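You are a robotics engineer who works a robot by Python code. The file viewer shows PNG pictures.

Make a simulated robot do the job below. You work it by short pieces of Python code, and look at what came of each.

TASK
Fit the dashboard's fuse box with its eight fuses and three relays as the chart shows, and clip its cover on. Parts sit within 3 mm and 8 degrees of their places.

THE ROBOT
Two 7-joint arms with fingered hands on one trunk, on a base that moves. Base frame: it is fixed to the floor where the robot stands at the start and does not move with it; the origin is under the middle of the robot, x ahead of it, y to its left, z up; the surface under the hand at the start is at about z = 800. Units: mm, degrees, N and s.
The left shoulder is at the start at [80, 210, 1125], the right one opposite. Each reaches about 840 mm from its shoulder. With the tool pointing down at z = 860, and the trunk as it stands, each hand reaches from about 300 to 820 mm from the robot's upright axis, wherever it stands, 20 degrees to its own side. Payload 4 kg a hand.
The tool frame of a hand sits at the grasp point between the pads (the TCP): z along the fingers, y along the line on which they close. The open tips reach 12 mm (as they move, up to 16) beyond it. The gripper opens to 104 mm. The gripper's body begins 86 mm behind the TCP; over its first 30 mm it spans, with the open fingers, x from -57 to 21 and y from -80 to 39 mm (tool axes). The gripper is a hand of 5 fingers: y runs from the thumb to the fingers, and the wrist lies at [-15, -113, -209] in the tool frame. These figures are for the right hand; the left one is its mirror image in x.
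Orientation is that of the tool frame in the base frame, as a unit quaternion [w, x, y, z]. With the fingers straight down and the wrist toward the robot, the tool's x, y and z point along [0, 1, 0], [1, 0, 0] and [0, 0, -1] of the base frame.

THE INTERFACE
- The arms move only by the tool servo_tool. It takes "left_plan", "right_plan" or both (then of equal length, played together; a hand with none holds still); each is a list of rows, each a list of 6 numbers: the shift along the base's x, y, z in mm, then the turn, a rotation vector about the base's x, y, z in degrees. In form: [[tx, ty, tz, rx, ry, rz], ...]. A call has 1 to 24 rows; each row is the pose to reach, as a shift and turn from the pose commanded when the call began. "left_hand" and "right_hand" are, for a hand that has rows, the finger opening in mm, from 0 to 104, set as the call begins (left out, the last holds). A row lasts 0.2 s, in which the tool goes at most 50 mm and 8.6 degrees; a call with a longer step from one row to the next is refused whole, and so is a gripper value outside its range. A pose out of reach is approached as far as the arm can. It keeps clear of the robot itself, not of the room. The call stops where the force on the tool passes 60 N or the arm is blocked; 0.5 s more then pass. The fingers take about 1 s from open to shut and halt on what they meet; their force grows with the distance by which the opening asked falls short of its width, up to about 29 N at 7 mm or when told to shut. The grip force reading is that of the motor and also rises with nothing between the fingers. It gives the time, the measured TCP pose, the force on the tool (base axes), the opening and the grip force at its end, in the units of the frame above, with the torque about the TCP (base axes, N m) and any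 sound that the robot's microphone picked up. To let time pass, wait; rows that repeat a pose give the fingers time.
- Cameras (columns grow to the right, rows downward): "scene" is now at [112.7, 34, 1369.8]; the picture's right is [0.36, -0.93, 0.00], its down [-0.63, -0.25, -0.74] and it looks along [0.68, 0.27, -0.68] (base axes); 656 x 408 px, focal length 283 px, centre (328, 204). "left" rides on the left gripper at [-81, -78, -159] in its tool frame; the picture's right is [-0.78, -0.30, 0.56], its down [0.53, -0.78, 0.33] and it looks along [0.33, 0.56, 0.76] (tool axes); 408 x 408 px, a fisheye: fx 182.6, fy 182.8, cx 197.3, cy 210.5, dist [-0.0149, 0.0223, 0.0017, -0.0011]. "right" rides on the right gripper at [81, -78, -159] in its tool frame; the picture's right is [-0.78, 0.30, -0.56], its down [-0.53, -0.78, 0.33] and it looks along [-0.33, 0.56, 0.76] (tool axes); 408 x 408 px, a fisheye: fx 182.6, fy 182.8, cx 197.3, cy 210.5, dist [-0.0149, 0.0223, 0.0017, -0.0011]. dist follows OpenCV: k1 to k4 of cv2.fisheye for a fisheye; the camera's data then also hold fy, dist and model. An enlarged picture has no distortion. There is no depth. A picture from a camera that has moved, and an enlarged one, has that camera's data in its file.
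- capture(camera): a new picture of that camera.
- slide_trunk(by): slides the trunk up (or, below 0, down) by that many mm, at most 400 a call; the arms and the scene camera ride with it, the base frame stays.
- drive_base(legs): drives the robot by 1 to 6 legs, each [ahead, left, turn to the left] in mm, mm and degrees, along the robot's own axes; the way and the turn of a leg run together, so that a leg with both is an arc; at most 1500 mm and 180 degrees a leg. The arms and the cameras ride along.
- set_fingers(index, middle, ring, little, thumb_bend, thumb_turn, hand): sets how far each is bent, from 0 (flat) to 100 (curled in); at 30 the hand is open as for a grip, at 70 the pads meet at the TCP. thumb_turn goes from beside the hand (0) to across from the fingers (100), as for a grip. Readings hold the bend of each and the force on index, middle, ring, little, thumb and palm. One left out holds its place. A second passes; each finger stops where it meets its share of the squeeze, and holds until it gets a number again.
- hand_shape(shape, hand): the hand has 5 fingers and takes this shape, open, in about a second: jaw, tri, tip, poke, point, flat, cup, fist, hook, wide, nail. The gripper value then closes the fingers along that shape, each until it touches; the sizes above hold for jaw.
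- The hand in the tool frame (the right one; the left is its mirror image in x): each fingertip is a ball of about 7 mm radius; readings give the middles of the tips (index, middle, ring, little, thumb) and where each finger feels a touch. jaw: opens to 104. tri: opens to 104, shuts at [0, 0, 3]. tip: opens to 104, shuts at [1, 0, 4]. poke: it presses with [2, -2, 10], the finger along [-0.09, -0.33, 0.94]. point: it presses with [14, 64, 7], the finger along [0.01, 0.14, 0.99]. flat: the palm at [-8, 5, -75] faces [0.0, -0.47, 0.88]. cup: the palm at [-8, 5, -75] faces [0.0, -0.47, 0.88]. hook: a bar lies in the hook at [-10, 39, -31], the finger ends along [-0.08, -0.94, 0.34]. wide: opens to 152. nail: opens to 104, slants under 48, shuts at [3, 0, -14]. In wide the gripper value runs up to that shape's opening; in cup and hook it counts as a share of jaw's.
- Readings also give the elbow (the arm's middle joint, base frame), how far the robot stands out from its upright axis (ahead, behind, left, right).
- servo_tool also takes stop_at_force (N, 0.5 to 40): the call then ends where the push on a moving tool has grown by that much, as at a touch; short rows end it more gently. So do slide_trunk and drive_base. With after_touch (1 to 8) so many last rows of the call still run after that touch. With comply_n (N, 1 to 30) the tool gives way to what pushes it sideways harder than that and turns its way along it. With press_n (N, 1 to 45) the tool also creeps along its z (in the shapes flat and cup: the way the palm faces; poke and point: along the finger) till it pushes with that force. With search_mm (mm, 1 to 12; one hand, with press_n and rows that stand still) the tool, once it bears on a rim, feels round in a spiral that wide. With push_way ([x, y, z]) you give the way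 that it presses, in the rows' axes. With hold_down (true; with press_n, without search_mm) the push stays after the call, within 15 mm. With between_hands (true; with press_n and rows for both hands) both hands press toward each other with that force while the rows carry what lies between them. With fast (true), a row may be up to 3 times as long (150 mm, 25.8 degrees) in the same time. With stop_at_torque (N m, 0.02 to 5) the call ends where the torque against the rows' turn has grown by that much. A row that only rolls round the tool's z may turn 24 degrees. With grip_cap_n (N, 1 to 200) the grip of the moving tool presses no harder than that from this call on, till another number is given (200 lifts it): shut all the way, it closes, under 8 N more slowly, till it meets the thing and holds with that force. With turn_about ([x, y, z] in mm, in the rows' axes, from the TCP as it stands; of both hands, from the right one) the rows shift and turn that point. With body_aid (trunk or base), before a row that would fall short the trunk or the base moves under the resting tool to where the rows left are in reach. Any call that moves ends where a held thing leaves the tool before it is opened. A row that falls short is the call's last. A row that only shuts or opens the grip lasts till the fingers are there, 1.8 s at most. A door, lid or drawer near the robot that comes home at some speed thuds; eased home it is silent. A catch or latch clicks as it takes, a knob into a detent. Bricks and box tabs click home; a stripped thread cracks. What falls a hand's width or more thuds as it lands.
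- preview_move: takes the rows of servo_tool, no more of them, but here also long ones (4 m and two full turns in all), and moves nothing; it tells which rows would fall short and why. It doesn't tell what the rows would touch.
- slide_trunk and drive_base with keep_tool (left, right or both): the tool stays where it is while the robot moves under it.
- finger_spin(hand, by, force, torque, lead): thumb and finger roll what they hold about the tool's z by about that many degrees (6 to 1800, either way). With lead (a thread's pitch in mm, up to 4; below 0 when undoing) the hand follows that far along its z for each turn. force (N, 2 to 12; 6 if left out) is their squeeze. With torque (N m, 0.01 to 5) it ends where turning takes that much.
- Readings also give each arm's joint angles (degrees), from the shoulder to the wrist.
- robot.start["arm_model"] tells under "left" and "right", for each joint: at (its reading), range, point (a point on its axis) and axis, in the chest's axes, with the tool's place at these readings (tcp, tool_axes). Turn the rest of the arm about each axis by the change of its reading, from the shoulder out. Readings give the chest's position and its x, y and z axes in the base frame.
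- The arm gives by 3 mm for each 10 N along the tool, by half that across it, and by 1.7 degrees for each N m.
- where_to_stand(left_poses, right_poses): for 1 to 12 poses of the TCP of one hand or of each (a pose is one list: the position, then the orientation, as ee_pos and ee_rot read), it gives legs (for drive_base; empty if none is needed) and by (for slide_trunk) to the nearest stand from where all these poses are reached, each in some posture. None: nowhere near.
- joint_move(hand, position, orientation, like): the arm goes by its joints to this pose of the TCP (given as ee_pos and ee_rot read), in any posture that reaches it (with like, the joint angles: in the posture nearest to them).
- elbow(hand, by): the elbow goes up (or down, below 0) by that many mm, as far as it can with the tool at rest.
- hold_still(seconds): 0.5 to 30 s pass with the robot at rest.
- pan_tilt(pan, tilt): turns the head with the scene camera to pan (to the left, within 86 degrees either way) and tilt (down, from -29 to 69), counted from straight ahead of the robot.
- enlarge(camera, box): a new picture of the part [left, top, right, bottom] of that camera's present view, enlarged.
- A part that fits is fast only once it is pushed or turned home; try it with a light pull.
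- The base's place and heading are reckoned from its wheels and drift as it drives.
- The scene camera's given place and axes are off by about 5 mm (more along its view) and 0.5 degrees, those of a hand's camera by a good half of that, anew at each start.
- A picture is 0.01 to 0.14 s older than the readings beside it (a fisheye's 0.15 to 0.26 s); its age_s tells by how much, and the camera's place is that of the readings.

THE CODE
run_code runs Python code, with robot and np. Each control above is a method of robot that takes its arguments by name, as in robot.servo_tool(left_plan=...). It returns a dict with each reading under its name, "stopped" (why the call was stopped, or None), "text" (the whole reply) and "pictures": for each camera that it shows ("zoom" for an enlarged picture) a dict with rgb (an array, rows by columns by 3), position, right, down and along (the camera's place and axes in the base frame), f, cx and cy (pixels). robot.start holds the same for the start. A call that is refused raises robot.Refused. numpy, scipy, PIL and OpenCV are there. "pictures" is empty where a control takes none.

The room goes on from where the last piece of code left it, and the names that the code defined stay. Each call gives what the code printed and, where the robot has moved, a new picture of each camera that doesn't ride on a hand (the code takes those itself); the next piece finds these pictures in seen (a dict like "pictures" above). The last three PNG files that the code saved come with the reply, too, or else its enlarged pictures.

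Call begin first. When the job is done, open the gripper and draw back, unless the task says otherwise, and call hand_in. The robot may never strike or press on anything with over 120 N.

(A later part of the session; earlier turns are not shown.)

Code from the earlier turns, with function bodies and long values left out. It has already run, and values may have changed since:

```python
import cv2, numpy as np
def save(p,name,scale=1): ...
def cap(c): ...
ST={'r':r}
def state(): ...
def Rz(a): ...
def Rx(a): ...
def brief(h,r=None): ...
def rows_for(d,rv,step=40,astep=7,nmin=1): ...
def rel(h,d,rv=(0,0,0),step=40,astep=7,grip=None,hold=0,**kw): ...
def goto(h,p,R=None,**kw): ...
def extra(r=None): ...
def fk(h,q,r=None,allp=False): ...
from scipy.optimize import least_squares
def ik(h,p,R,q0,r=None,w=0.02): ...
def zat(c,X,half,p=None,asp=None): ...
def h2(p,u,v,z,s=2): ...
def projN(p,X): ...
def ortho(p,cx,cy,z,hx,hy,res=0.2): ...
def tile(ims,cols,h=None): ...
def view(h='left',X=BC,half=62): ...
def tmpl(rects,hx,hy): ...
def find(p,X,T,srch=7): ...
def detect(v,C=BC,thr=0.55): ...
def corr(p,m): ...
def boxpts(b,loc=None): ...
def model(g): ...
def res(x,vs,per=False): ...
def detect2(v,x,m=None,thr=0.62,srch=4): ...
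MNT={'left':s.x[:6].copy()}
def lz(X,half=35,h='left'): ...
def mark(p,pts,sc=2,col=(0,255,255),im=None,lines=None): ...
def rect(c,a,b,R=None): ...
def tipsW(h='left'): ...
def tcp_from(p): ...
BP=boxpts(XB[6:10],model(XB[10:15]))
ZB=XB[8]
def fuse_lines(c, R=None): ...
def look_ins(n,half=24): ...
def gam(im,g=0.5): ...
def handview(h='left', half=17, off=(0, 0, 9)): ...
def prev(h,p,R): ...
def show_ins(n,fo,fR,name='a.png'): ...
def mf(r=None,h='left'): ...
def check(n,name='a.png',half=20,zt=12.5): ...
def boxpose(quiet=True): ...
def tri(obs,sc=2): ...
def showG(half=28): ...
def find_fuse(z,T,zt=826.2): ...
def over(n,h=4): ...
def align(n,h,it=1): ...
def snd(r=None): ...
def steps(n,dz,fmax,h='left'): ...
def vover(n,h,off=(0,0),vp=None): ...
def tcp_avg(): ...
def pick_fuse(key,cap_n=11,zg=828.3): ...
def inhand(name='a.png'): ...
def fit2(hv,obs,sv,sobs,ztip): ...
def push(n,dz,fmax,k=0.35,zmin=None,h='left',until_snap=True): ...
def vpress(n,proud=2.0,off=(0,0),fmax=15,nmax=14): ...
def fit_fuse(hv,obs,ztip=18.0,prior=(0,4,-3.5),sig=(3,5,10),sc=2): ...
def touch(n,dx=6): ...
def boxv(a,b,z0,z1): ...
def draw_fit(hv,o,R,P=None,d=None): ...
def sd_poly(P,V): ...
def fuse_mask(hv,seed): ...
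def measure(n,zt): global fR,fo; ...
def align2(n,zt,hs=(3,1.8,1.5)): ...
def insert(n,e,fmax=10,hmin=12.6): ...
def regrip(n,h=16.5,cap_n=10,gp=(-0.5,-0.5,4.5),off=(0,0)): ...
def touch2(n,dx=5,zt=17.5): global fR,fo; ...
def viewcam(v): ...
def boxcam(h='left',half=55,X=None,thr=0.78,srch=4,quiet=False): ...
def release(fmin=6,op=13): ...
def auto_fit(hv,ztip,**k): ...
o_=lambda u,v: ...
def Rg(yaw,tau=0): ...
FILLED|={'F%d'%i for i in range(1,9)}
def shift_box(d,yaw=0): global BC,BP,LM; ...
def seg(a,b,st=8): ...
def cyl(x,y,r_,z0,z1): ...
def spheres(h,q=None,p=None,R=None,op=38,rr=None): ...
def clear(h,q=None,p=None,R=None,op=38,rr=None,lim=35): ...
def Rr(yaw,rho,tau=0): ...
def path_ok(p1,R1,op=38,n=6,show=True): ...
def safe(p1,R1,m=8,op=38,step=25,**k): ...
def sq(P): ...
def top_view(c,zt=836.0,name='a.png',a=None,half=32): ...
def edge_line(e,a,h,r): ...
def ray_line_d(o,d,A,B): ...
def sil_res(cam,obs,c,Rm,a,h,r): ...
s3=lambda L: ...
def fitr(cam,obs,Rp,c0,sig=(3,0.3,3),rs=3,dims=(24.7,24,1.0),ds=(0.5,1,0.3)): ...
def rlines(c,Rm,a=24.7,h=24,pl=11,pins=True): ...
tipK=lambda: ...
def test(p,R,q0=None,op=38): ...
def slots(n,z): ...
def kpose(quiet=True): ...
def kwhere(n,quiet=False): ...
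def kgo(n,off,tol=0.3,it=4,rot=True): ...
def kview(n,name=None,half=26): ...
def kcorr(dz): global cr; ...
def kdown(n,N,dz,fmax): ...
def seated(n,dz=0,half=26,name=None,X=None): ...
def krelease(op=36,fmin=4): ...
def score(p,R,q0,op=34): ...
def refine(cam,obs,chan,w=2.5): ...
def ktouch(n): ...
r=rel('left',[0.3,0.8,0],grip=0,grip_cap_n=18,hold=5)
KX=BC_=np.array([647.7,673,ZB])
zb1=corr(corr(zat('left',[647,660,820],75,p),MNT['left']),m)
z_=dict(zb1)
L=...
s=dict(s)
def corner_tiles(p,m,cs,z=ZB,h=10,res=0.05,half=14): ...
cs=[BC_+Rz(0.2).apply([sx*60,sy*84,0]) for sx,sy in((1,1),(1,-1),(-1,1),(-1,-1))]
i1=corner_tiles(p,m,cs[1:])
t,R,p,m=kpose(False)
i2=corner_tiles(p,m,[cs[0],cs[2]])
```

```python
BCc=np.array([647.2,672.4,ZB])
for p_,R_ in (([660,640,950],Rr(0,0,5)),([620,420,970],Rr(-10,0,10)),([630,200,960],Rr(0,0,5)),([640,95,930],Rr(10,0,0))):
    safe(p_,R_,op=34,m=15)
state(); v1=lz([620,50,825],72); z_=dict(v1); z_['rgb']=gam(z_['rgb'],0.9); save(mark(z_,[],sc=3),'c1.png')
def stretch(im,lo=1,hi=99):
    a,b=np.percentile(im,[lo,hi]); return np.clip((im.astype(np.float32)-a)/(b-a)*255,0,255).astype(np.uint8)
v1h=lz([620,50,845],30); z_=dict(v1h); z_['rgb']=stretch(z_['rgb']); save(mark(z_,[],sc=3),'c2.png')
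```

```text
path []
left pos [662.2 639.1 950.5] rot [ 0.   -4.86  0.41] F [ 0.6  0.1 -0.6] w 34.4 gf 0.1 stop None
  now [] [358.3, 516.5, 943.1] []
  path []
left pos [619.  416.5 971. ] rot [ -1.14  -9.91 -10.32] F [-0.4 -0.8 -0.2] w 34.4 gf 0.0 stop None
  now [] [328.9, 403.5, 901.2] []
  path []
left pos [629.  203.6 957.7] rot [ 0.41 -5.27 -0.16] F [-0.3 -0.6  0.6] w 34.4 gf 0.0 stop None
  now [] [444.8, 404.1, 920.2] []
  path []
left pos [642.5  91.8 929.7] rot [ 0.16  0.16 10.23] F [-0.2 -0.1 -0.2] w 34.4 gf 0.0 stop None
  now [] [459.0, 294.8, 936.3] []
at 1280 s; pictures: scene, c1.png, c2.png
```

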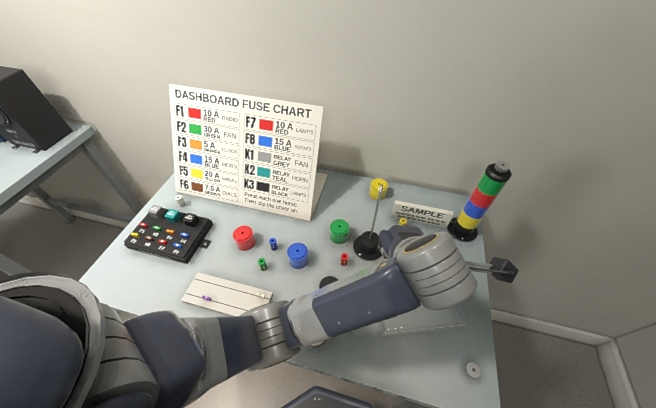

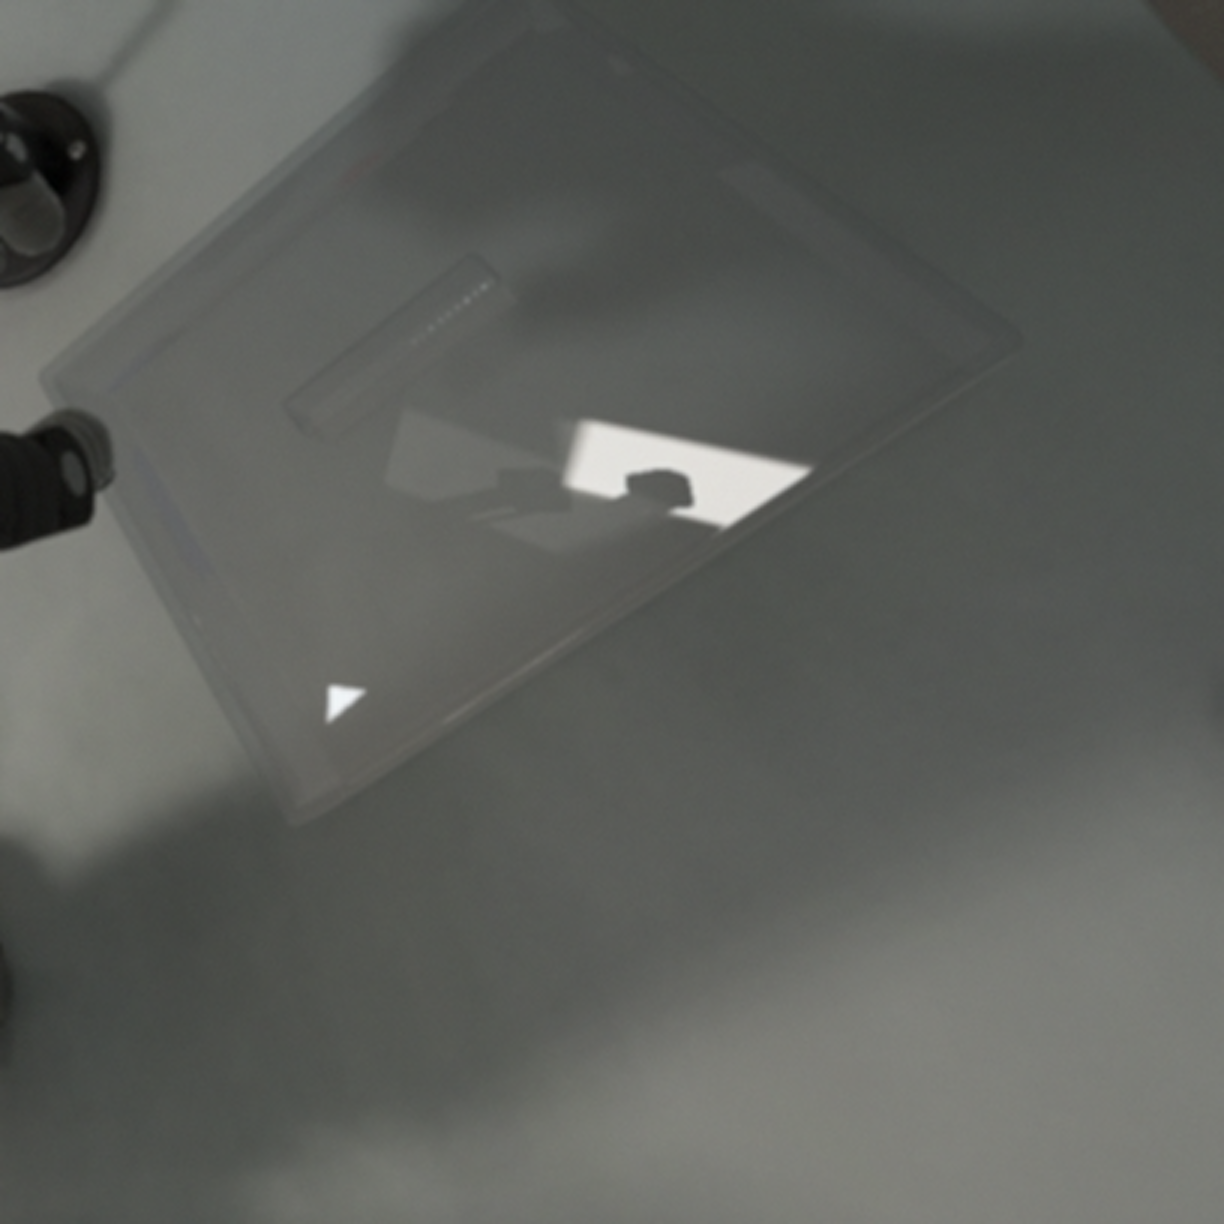

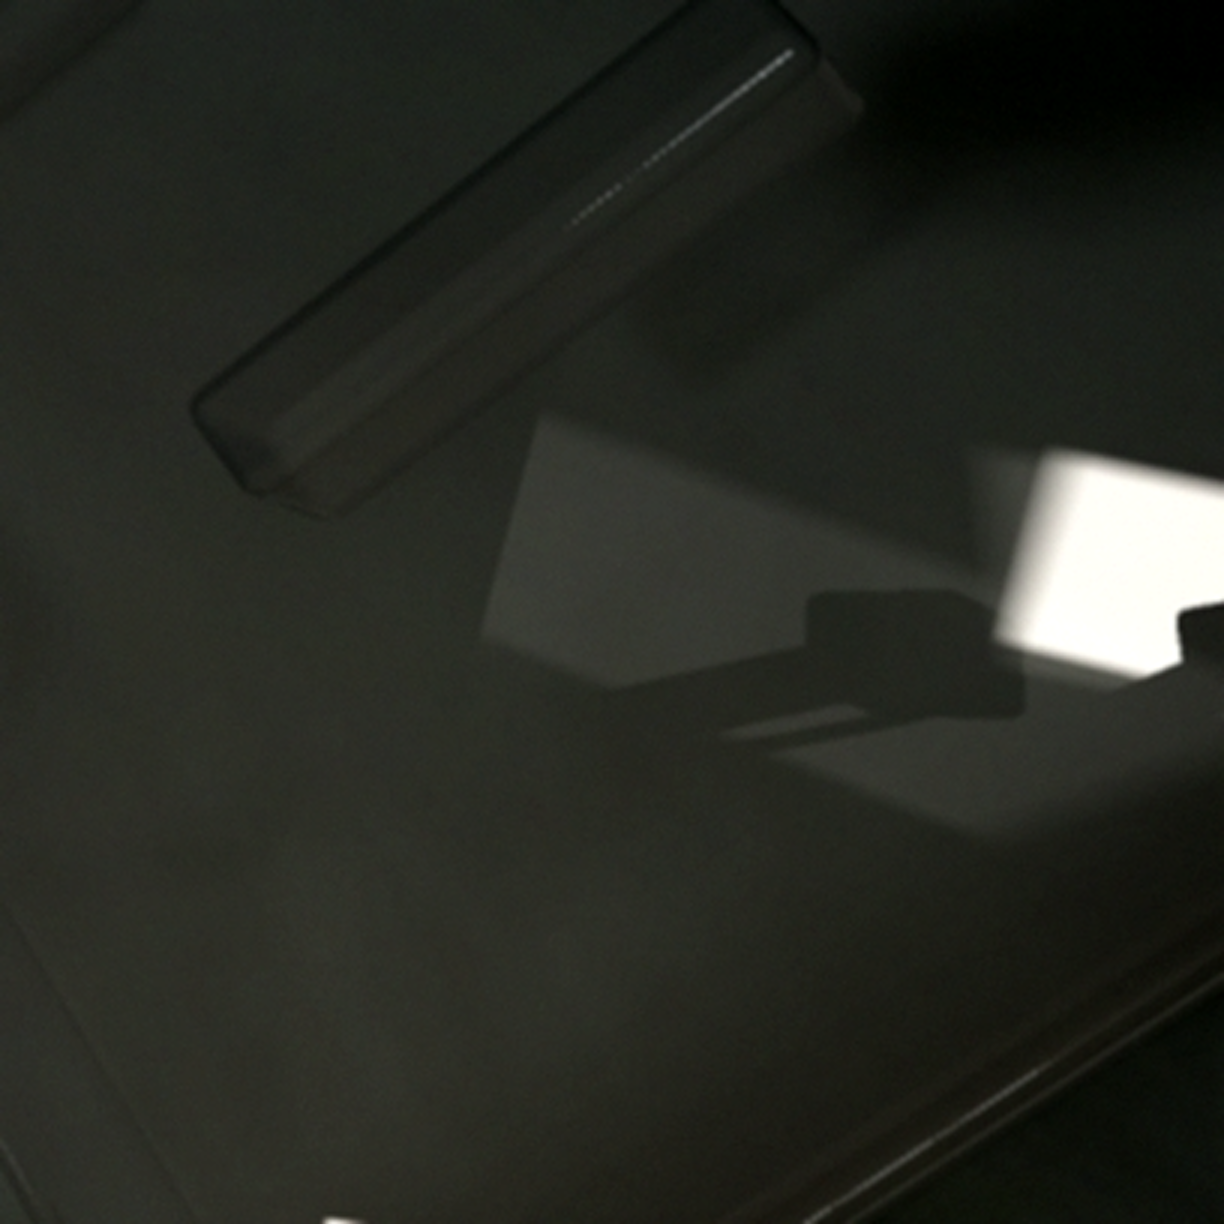

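```python
def enh(im,s=12,k=0.22):
    g=np.log(cv2.GaussianBlur(im.astype(np.float32).mean(2),(0,0),0.6)+6); g=g-cv2.GaussianBlur(g,(0,0),s)
    o=(128+127*np.tanh(g/k*2)).astype(np.uint8); return np.dstack([o]*3)
def E(z,**k): z=dict(z); z['rgb']=enh(z['rgb'],**k); return z
v1b=lz([640,70,825],72)
safe([600,170,900],Rr(-45,0,15),op=34,m=15); state()
v2=lz([630,60,825],60); save(mark(E(v2),[],sc=3),'c2.png')
save(mark(E(v1b),[],sc=3),'c1.png')
sv=zat('scene',[630,55,825],42); save(mark(E(sv),[],sc=2),'s.png')
```

```text
path []
left pos [598.9 171.6 902. ] rot [ -6.08 -14.09 -44.68] F [-0.6 -1.2 -0.2] w 34.4 gf 0.1 stop None
  now [] [252.9, 361.6, 903.2] []
at 1283 s; pictures: scene, c2.png, c1.png, s.png
```

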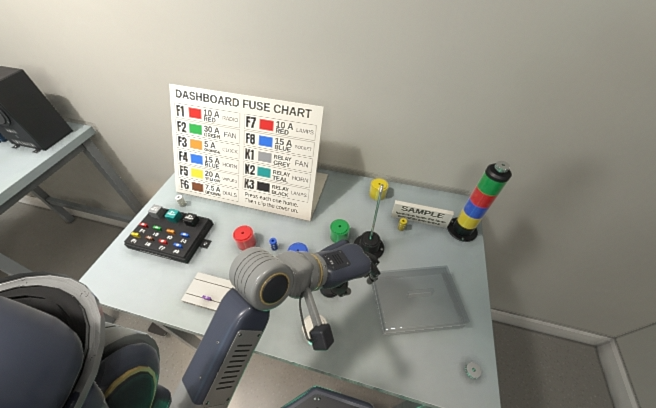

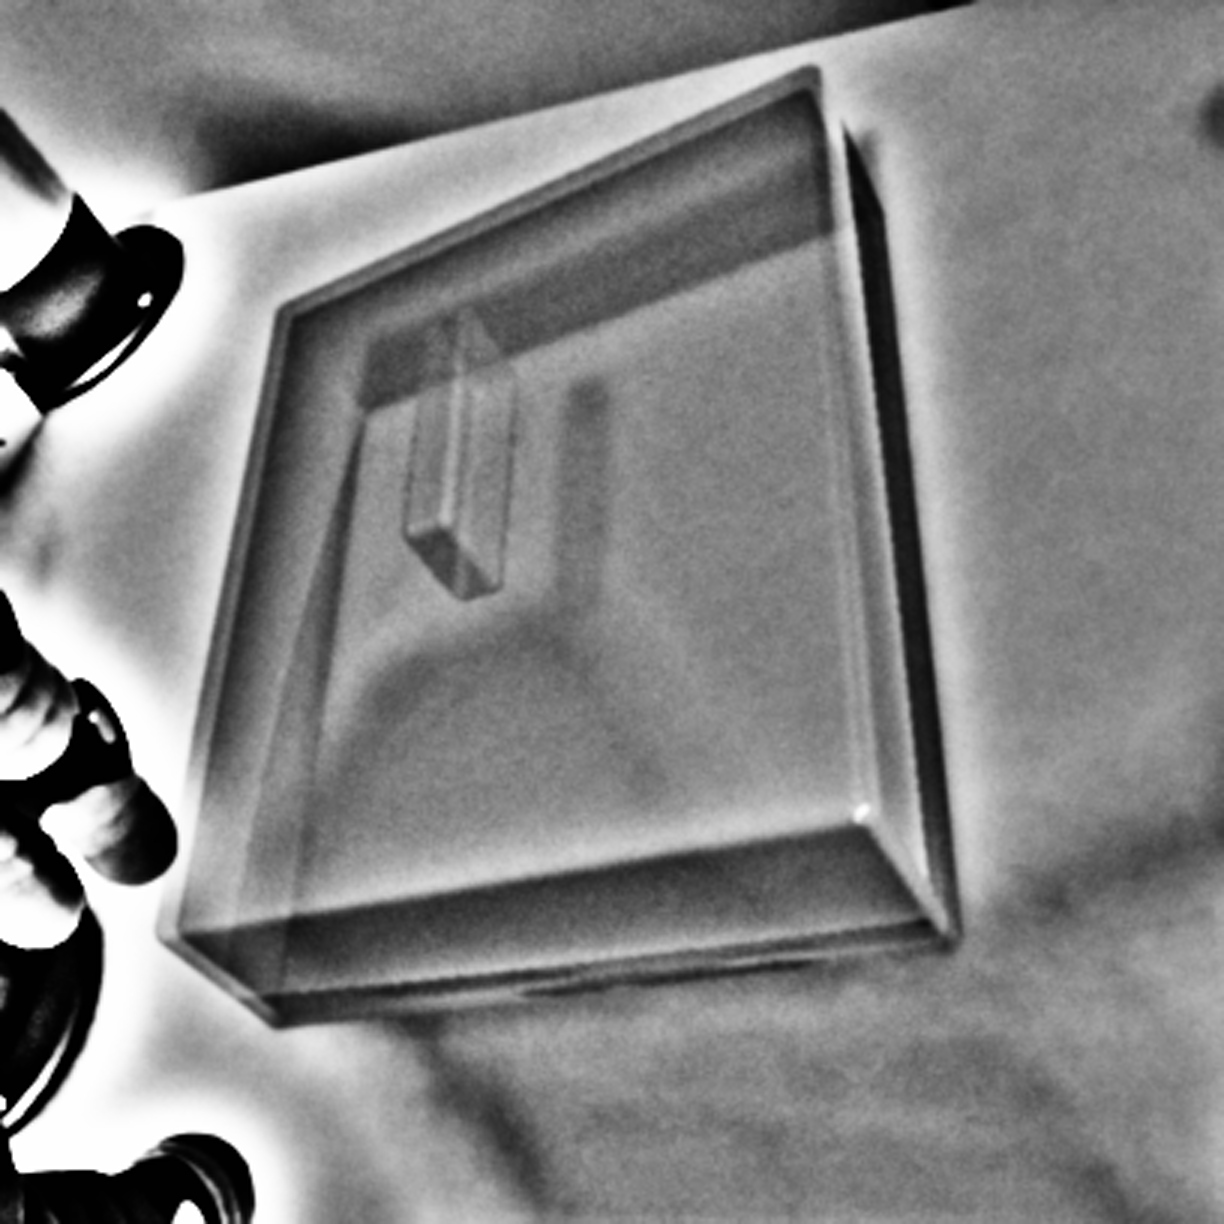

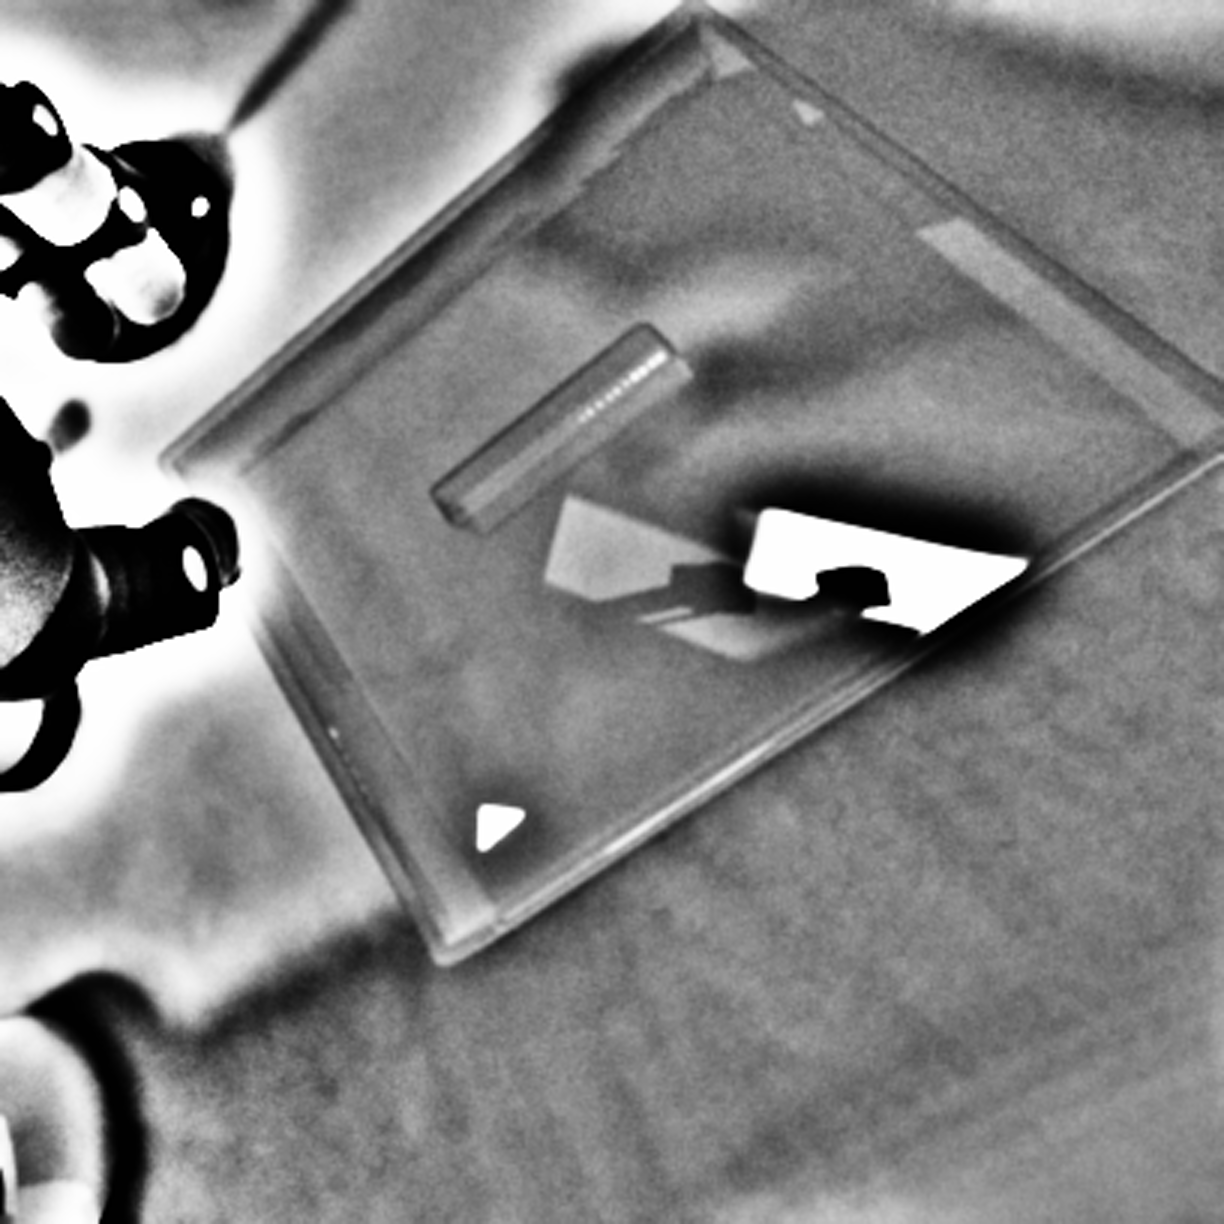

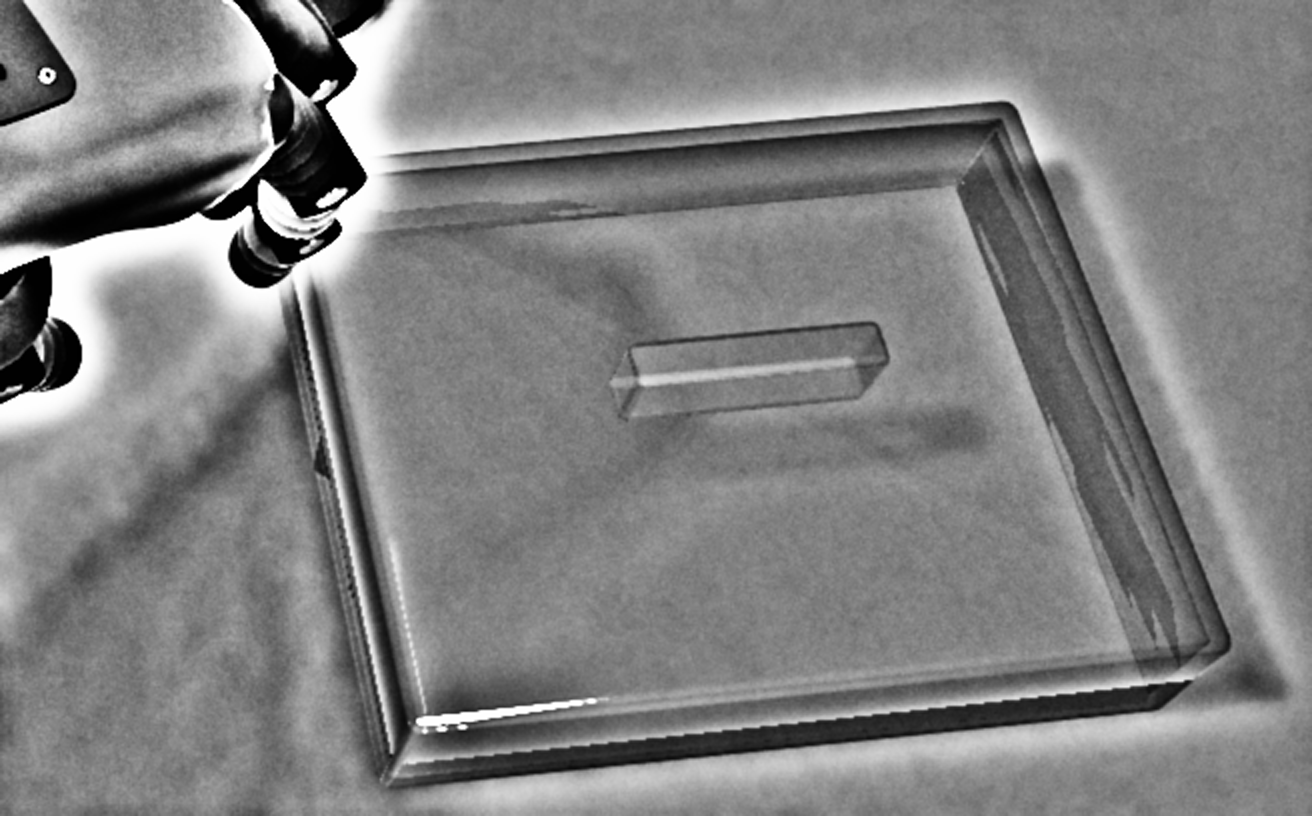

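```python
def cpt(x,kind,sx,sy,top):
    cx,cy,a,W,L,H,hw,hl,hh=x[:9]
    P=[sx*W/2,sy*L/2,H*top] if kind=='c' else [sx*hw/2,sy*hl/2,H+hh*top]
    return np.array([cx,cy,800.5])+Rz(a).apply(P)
O=[(v2,('c',1,1,1),(158,935)),(v2,('c',1,-1,1),(277,305)),(v2,('c',-1,-1,1),(821,62)),(v2,('c',1,1,0),(275,1029)),(v2,('c',-1,1,0),(962,941)),
   (v2,('h',1,1,1),(402,534)),(v2,('h',-1,1,1),(450,522)),(v2,('h',-1,-1,1),(469,304)),(v2,('h',-1,1,0),(502,589)),(v2,('h',1,1,0),(462,602)),
   (v1b,('c',1,1,1),(156,463)),(v1b,('c',-1,1,1),(442,970)),(v1b,('h',1,1,1),(426,492)),(v1b,('h',1,-1,1),(645,318)),(v1b,('h',-1,-1,0),(695,375)),
   (v1,('c',1,1,1),(36,376)),(v1,('c',-1,1,1),(295,830)),(v1,('c',-1,-1,1),(1028,341))]
def f(x): return np.concatenate([projN(p,cpt(x,*k))-np.array(s3([uv])[0]) for p,k,uv in O])
s=least_squares(f,[630,55,17,127,175,42,10,55,15],loss='soft_l1'); CX=s.x; print(CX, np.round(f(CX),1))
def clines(c,Rm,W,L,H,hw,hl,hh):
    out=[]
    for w,l,z0,z1 in((W,L,0,H),(hw,hl,H,H+hh)):
        a=rect(c+Rm.apply([0,0,z0]),w,l,Rm); b=rect(c+Rm.apply([0,0,z1]),w,l,Rm); out+=a+b+[(p[0],q[0]) for p,q in zip(a,b)]
    return out
CL=clines(np.array([CX[0],CX[1],800.5]),Rz(CX[2]),*CX[3:])
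save(mark(E(v2),[],sc=3,lines=CL),'c2.png'); save(mark(E(v1b),[],sc=3,lines=CL),'c1.png')
```

```text
[633.99  40.7   20.63 125.72 173.04  41.18   9.02  54.11  20.94] [-2.   1.1 -2.1 -1.  -3.7 -2.4 -0.6 -0.3  0.1  1.6 -0.1  0.4 -0.6 -0.7
 -0.5 -0.   0.7  0.4 -1.2  0.5  0.7 -0.1  1.4 -0.8  3.   1.   0.4  2.9
  0.9  2.7  1.4  0.8  0.7 -0.5 -0.3  0.4]
at 1283 s; pictures: c2.png, c1.png
```

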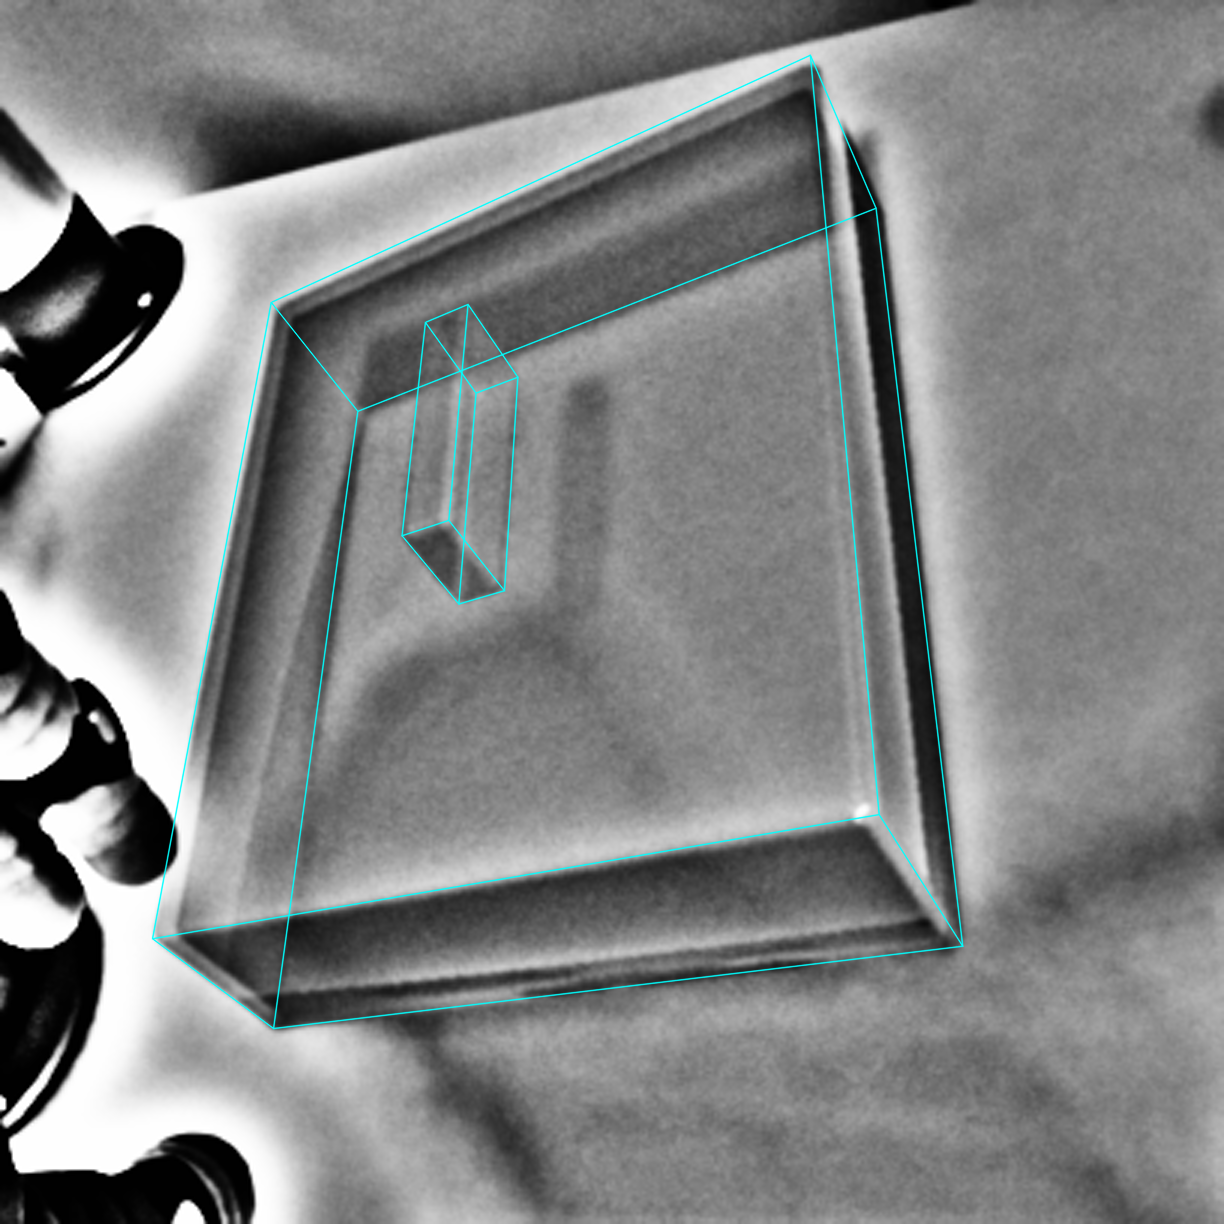

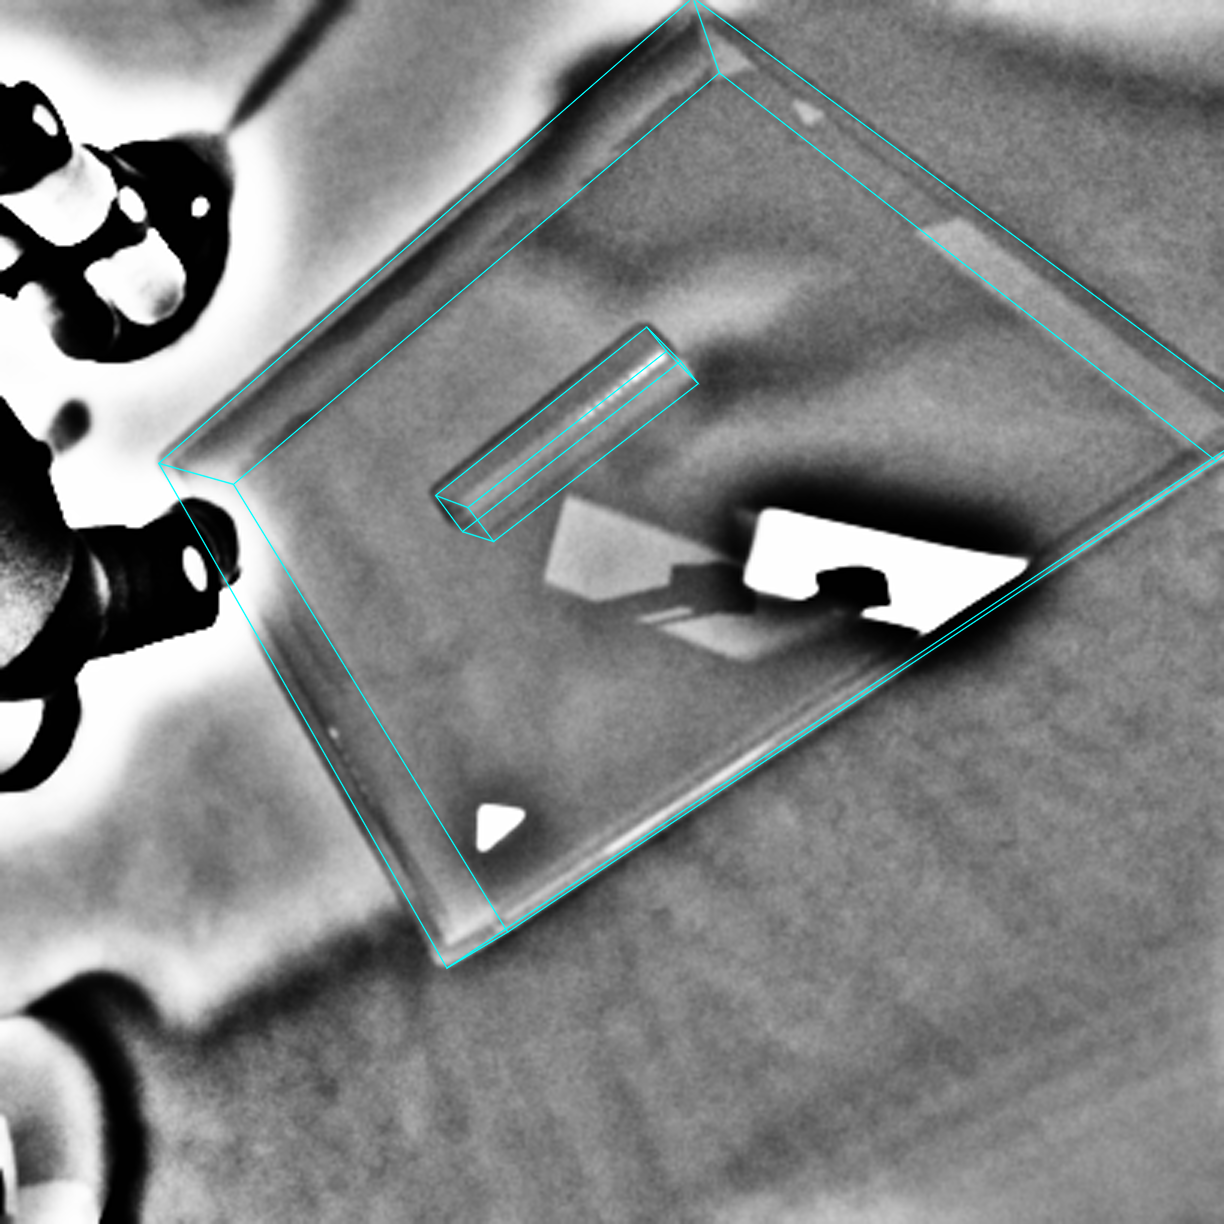

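```python
Rc_=Rr(CX[2],0,0); hc=np.array([CX[0],CX[1],800.5+CX[5]+CX[8]])
safe([610,130,930],Rr(-15,0,8),op=34,m=15)
safe([hc[0],hc[1],915],Rc_,op=34,m=15)
r=goto('left',hc+[0,0,20]-Rc_.apply([0.3,-1,0]),Rc_,step=8,grip=26,hold=3,stop_at_force=4); brief('left'); print(r['left_fingertips'],r['left_joint angles'])
state(); v3=lz(hc-[0,0,8],40); t,R=tcp_from(cap('left')); print(t)
save(mark(E(v3,k=0.3),[],sc=3,lines=CL),'a.png')
```

```text
path []
left pos [609.6 130.3 930.5] rot [ -1.22  -7.72 -15.04] F [0.  0.  0.7] w 34.4 gf 0.0 stop None
  now [] [373.5, 355.9, 899.8] []
  path []
left pos [632.9  42.4 916.1] rot [-0.08 -0.08 20.52] F [-0.1 -0.4 -0.3] w 34.4 gf 0.0 stop None
  now [] [434.4, 239.2, 939.2] []
left pos [636.2  40.4 881.1] rot [-0.08 -0.08 20.52] F [-0.9  0.9 -0.6] w 25.1 gf 0.1 stop None
[[-7.9, 20.2, 4.0], [8.5, 20.0, 3.8], [24.7, -6.9, -55.0], [36.0, -7.7, -62.5], [-0.4, -21.6, 2.6]] [-48.9, 32.4, -15.2, 86.9, -30.8, -110.0, 70.0]
[635.24  40.36 879.7 ]
at 1290 s; pictures: scene, a.png
```

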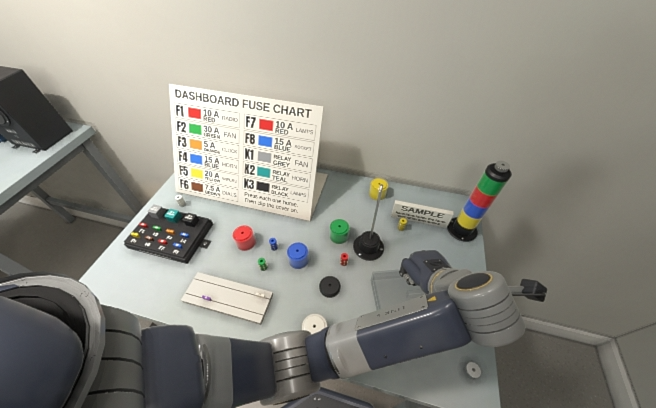

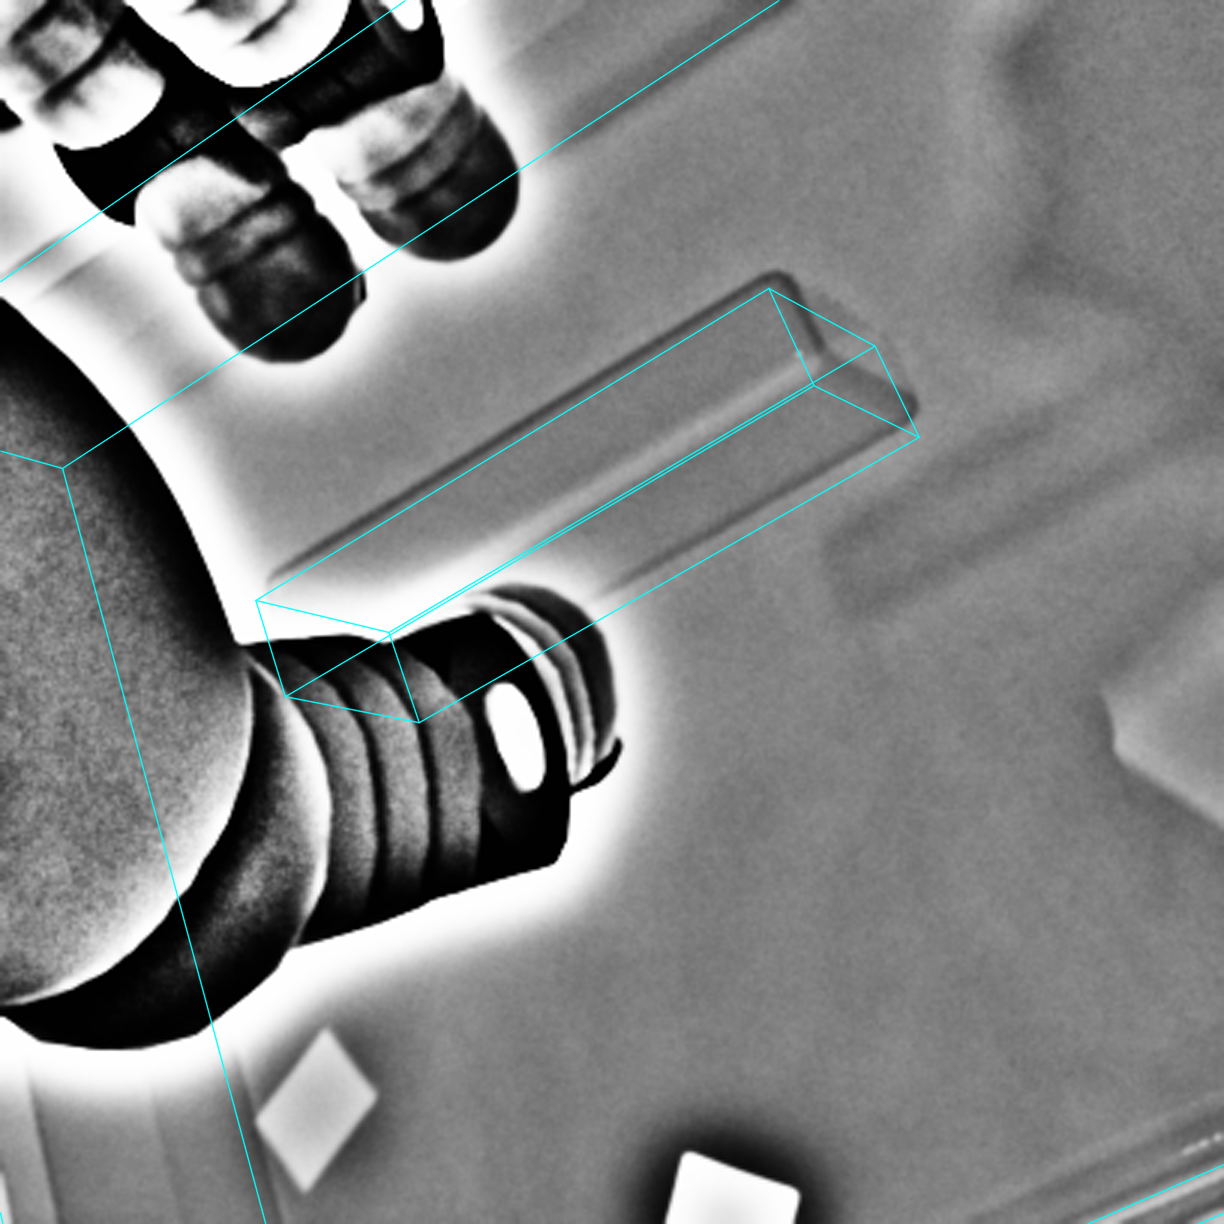

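```python
r=rel('left',[1.4,0.8,-19],step=4,hold=2,stop_at_force=3); brief('left')
for i in range(12):
    r=rel('left',[0,0,-1.2],hold=3); f=mf(r); print(i,f,r['left_ee_pos'],r['left_finger forces'])
    if f[2]>1.2: break
print(r['left_touch'])
r=rel('left',[0,0,3],hold=3); print(mf(r))
state(); v4=lz(hc-[0,0,8],45); t,R=tcp_from(cap('left')); print(t)
CL2=clines(np.array([CX[0]+1.9,CX[1]+0.2,800.5]),Rz(CX[2]),*CX[3:])
save(mark(E(v4,k=0.3),[],sc=3,lines=CL2),'a.png')
```

```text
left pos [636.5  40.6 862.2] rot [-0.08 -0.08 20.52] F [0.4 0.6 0.4] w 25.1 gf 0.0 stop None
0 [-0.05 -0.22 -0.05] [637.0, 40.3, 861.2] [0.0, 0.1, 0.1, 0.0, 0.0, 0.0]
1 [ 0.42 -0.14 -0.06] [636.6, 40.0, 860.1] [0.0, 0.0, 0.1, 0.0, 0.0, 0.0]
2 [ 0.07 -0.14  0.11] [638.3, 40.6, 858.0] [0.0, 0.0, 0.0, 0.0, 0.0, 0.0]
3 [ 0.06 -0.16 -0.38] [636.6, 40.7, 856.9] [0.1, 0.1, 0.0, 0.0, 0.1, 0.0]
4 [-0.21  0.25  0.09] [636.4, 41.2, 857.3] [0.0, 0.1, 0.0, 0.1, 0.1, 0.0]
5 [ 0.21  0.11 -0.27] [637.0, 40.4, 855.4] [0.0, 0.0, 0.0, 0.0, 0.0, 0.0]
6 [-0.05 -0.02  0.17] [636.9, 40.9, 853.3] [0.0, 0.1, 0.0, 0.0, 0.0, 0.0]
7 [ 0.17 -0.76  1.78] [635.9, 40.8, 853.4] [0.8, 0.0, 0.0, 0.0, 1.5, 0.0]
[[-12.4, 21.3, 12.0], None, None, None, [-4.5, -24.6, 11.4]]
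[-0.07 -0.23  0.  ]
[635.78  40.81 855.55]
at 1300 s; pictures: scene, a.png
```

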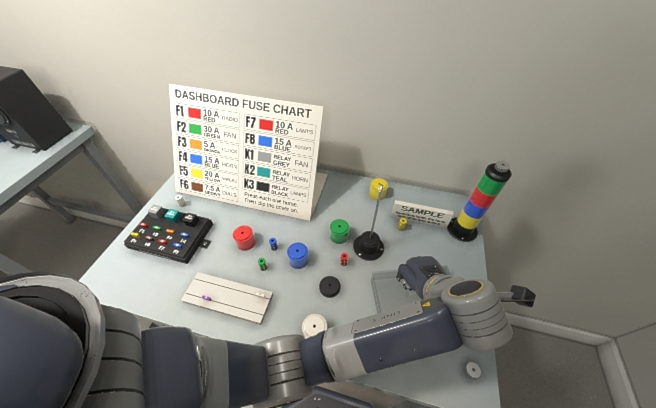

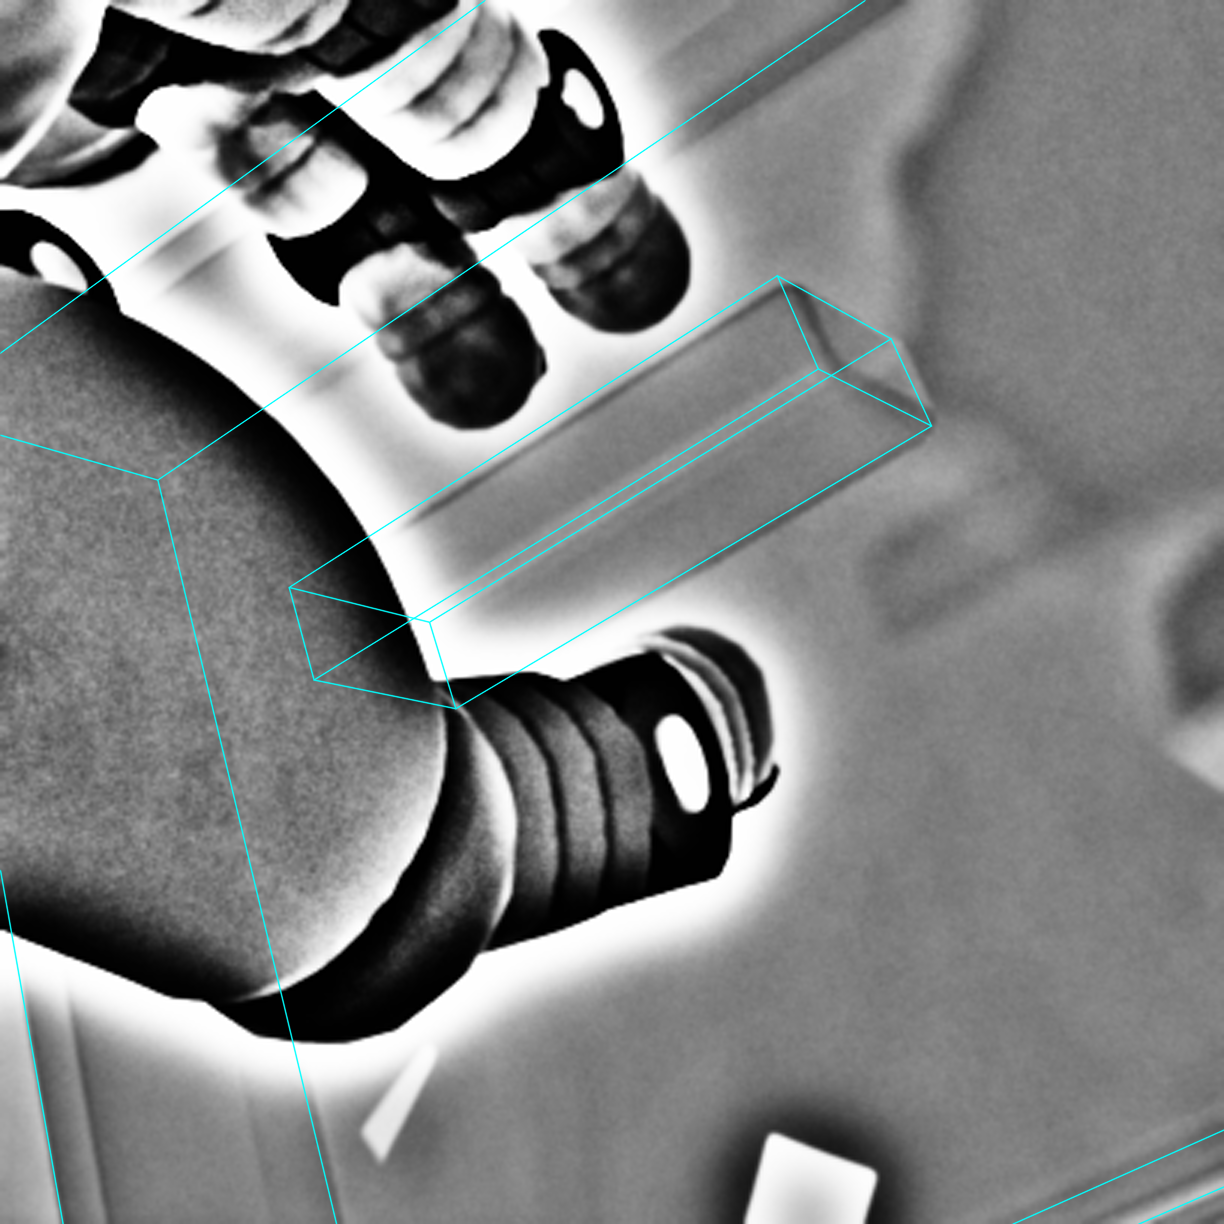

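```python
r=rel('left',[0.3,0.1,0],grip=0,grip_cap_n=7,hold=10); print(mf(r),r['left_finger forces'],r['left_fingertips'],r['left_touch'],snd(r))
r=rel('left',[0,0,0],grip=0,grip_cap_n=15,hold=5); print(mf(r),r['left_finger forces'],r['left_fingertips'],r['left_gripper_width'])
state(); w0=handview(half=100,off=(-10,-5,30)); tR0=tcp_from(cap('left'))
r=rel('left',[0,0,16],step=3,hold=3); print(mf(r),r['left_moment'],r['left_finger forces'],r['left_fingertips'],snd(r))
state(); w1=handview(half=100,off=(-10,-5,30))
cc=tR0[1].inv().apply(np.array([CX[0]+1.7,CX[1]+0.2,800.5])-tR0[0]); Rcv=tR0[1].inv()*Rz(CX[2]); print(cc)
save(mark(E(w0,k=0.25,s=8),[],sc=3,lines=clines(cc,Rcv,*CX[3:])),'b.png')
save(mark(E(w1,k=0.25,s=8),[],sc=3,lines=clines(cc,Rcv,*CX[3:])),'a.png')
```

```text
[-0.24  0.08  1.1 ] [5.9, 2.0, 0.0, 0.0, 7.9, 0.0] [[-9.1, 5.8, 5.5], [9.3, 7.4, 4.5], [25.8, -4.1, -65.1], [36.4, -5.7, -71.4], [0.3, -13.9, 2.7]] [[-9.5, 1.3, 5.0], [9.2, 1.4, 4.4], None, None, [-0.8, -8.3, 3.4]] []
[-0.27  0.05  0.54] [10.6, 5.6, 0.0, 0.0, 16.4, 0.0] [[-9.1, 5.8, 5.5], [7.0, 6.9, 3.6], [25.4, -4.1, -64.2], [36.6, -6.8, -69.9], [0.2, -12.2, 3.1]] 1.6
[ 0.18  0.04 -1.13] [0.0, 0.0, 0.01] [10.6, 5.2, 0.0, 0.0, 15.8, 0.0] [[-10.3, 3.8, 3.7], [7.5, 7.9, 3.8], [24.6, -4.2, -65.2], [36.6, -6.8, -69.9], [-0.3, -14.2, 3.6]] []
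[ 0.64 -1.   55.35]
at 1307 s; pictures: scene, b.png, a.png
```

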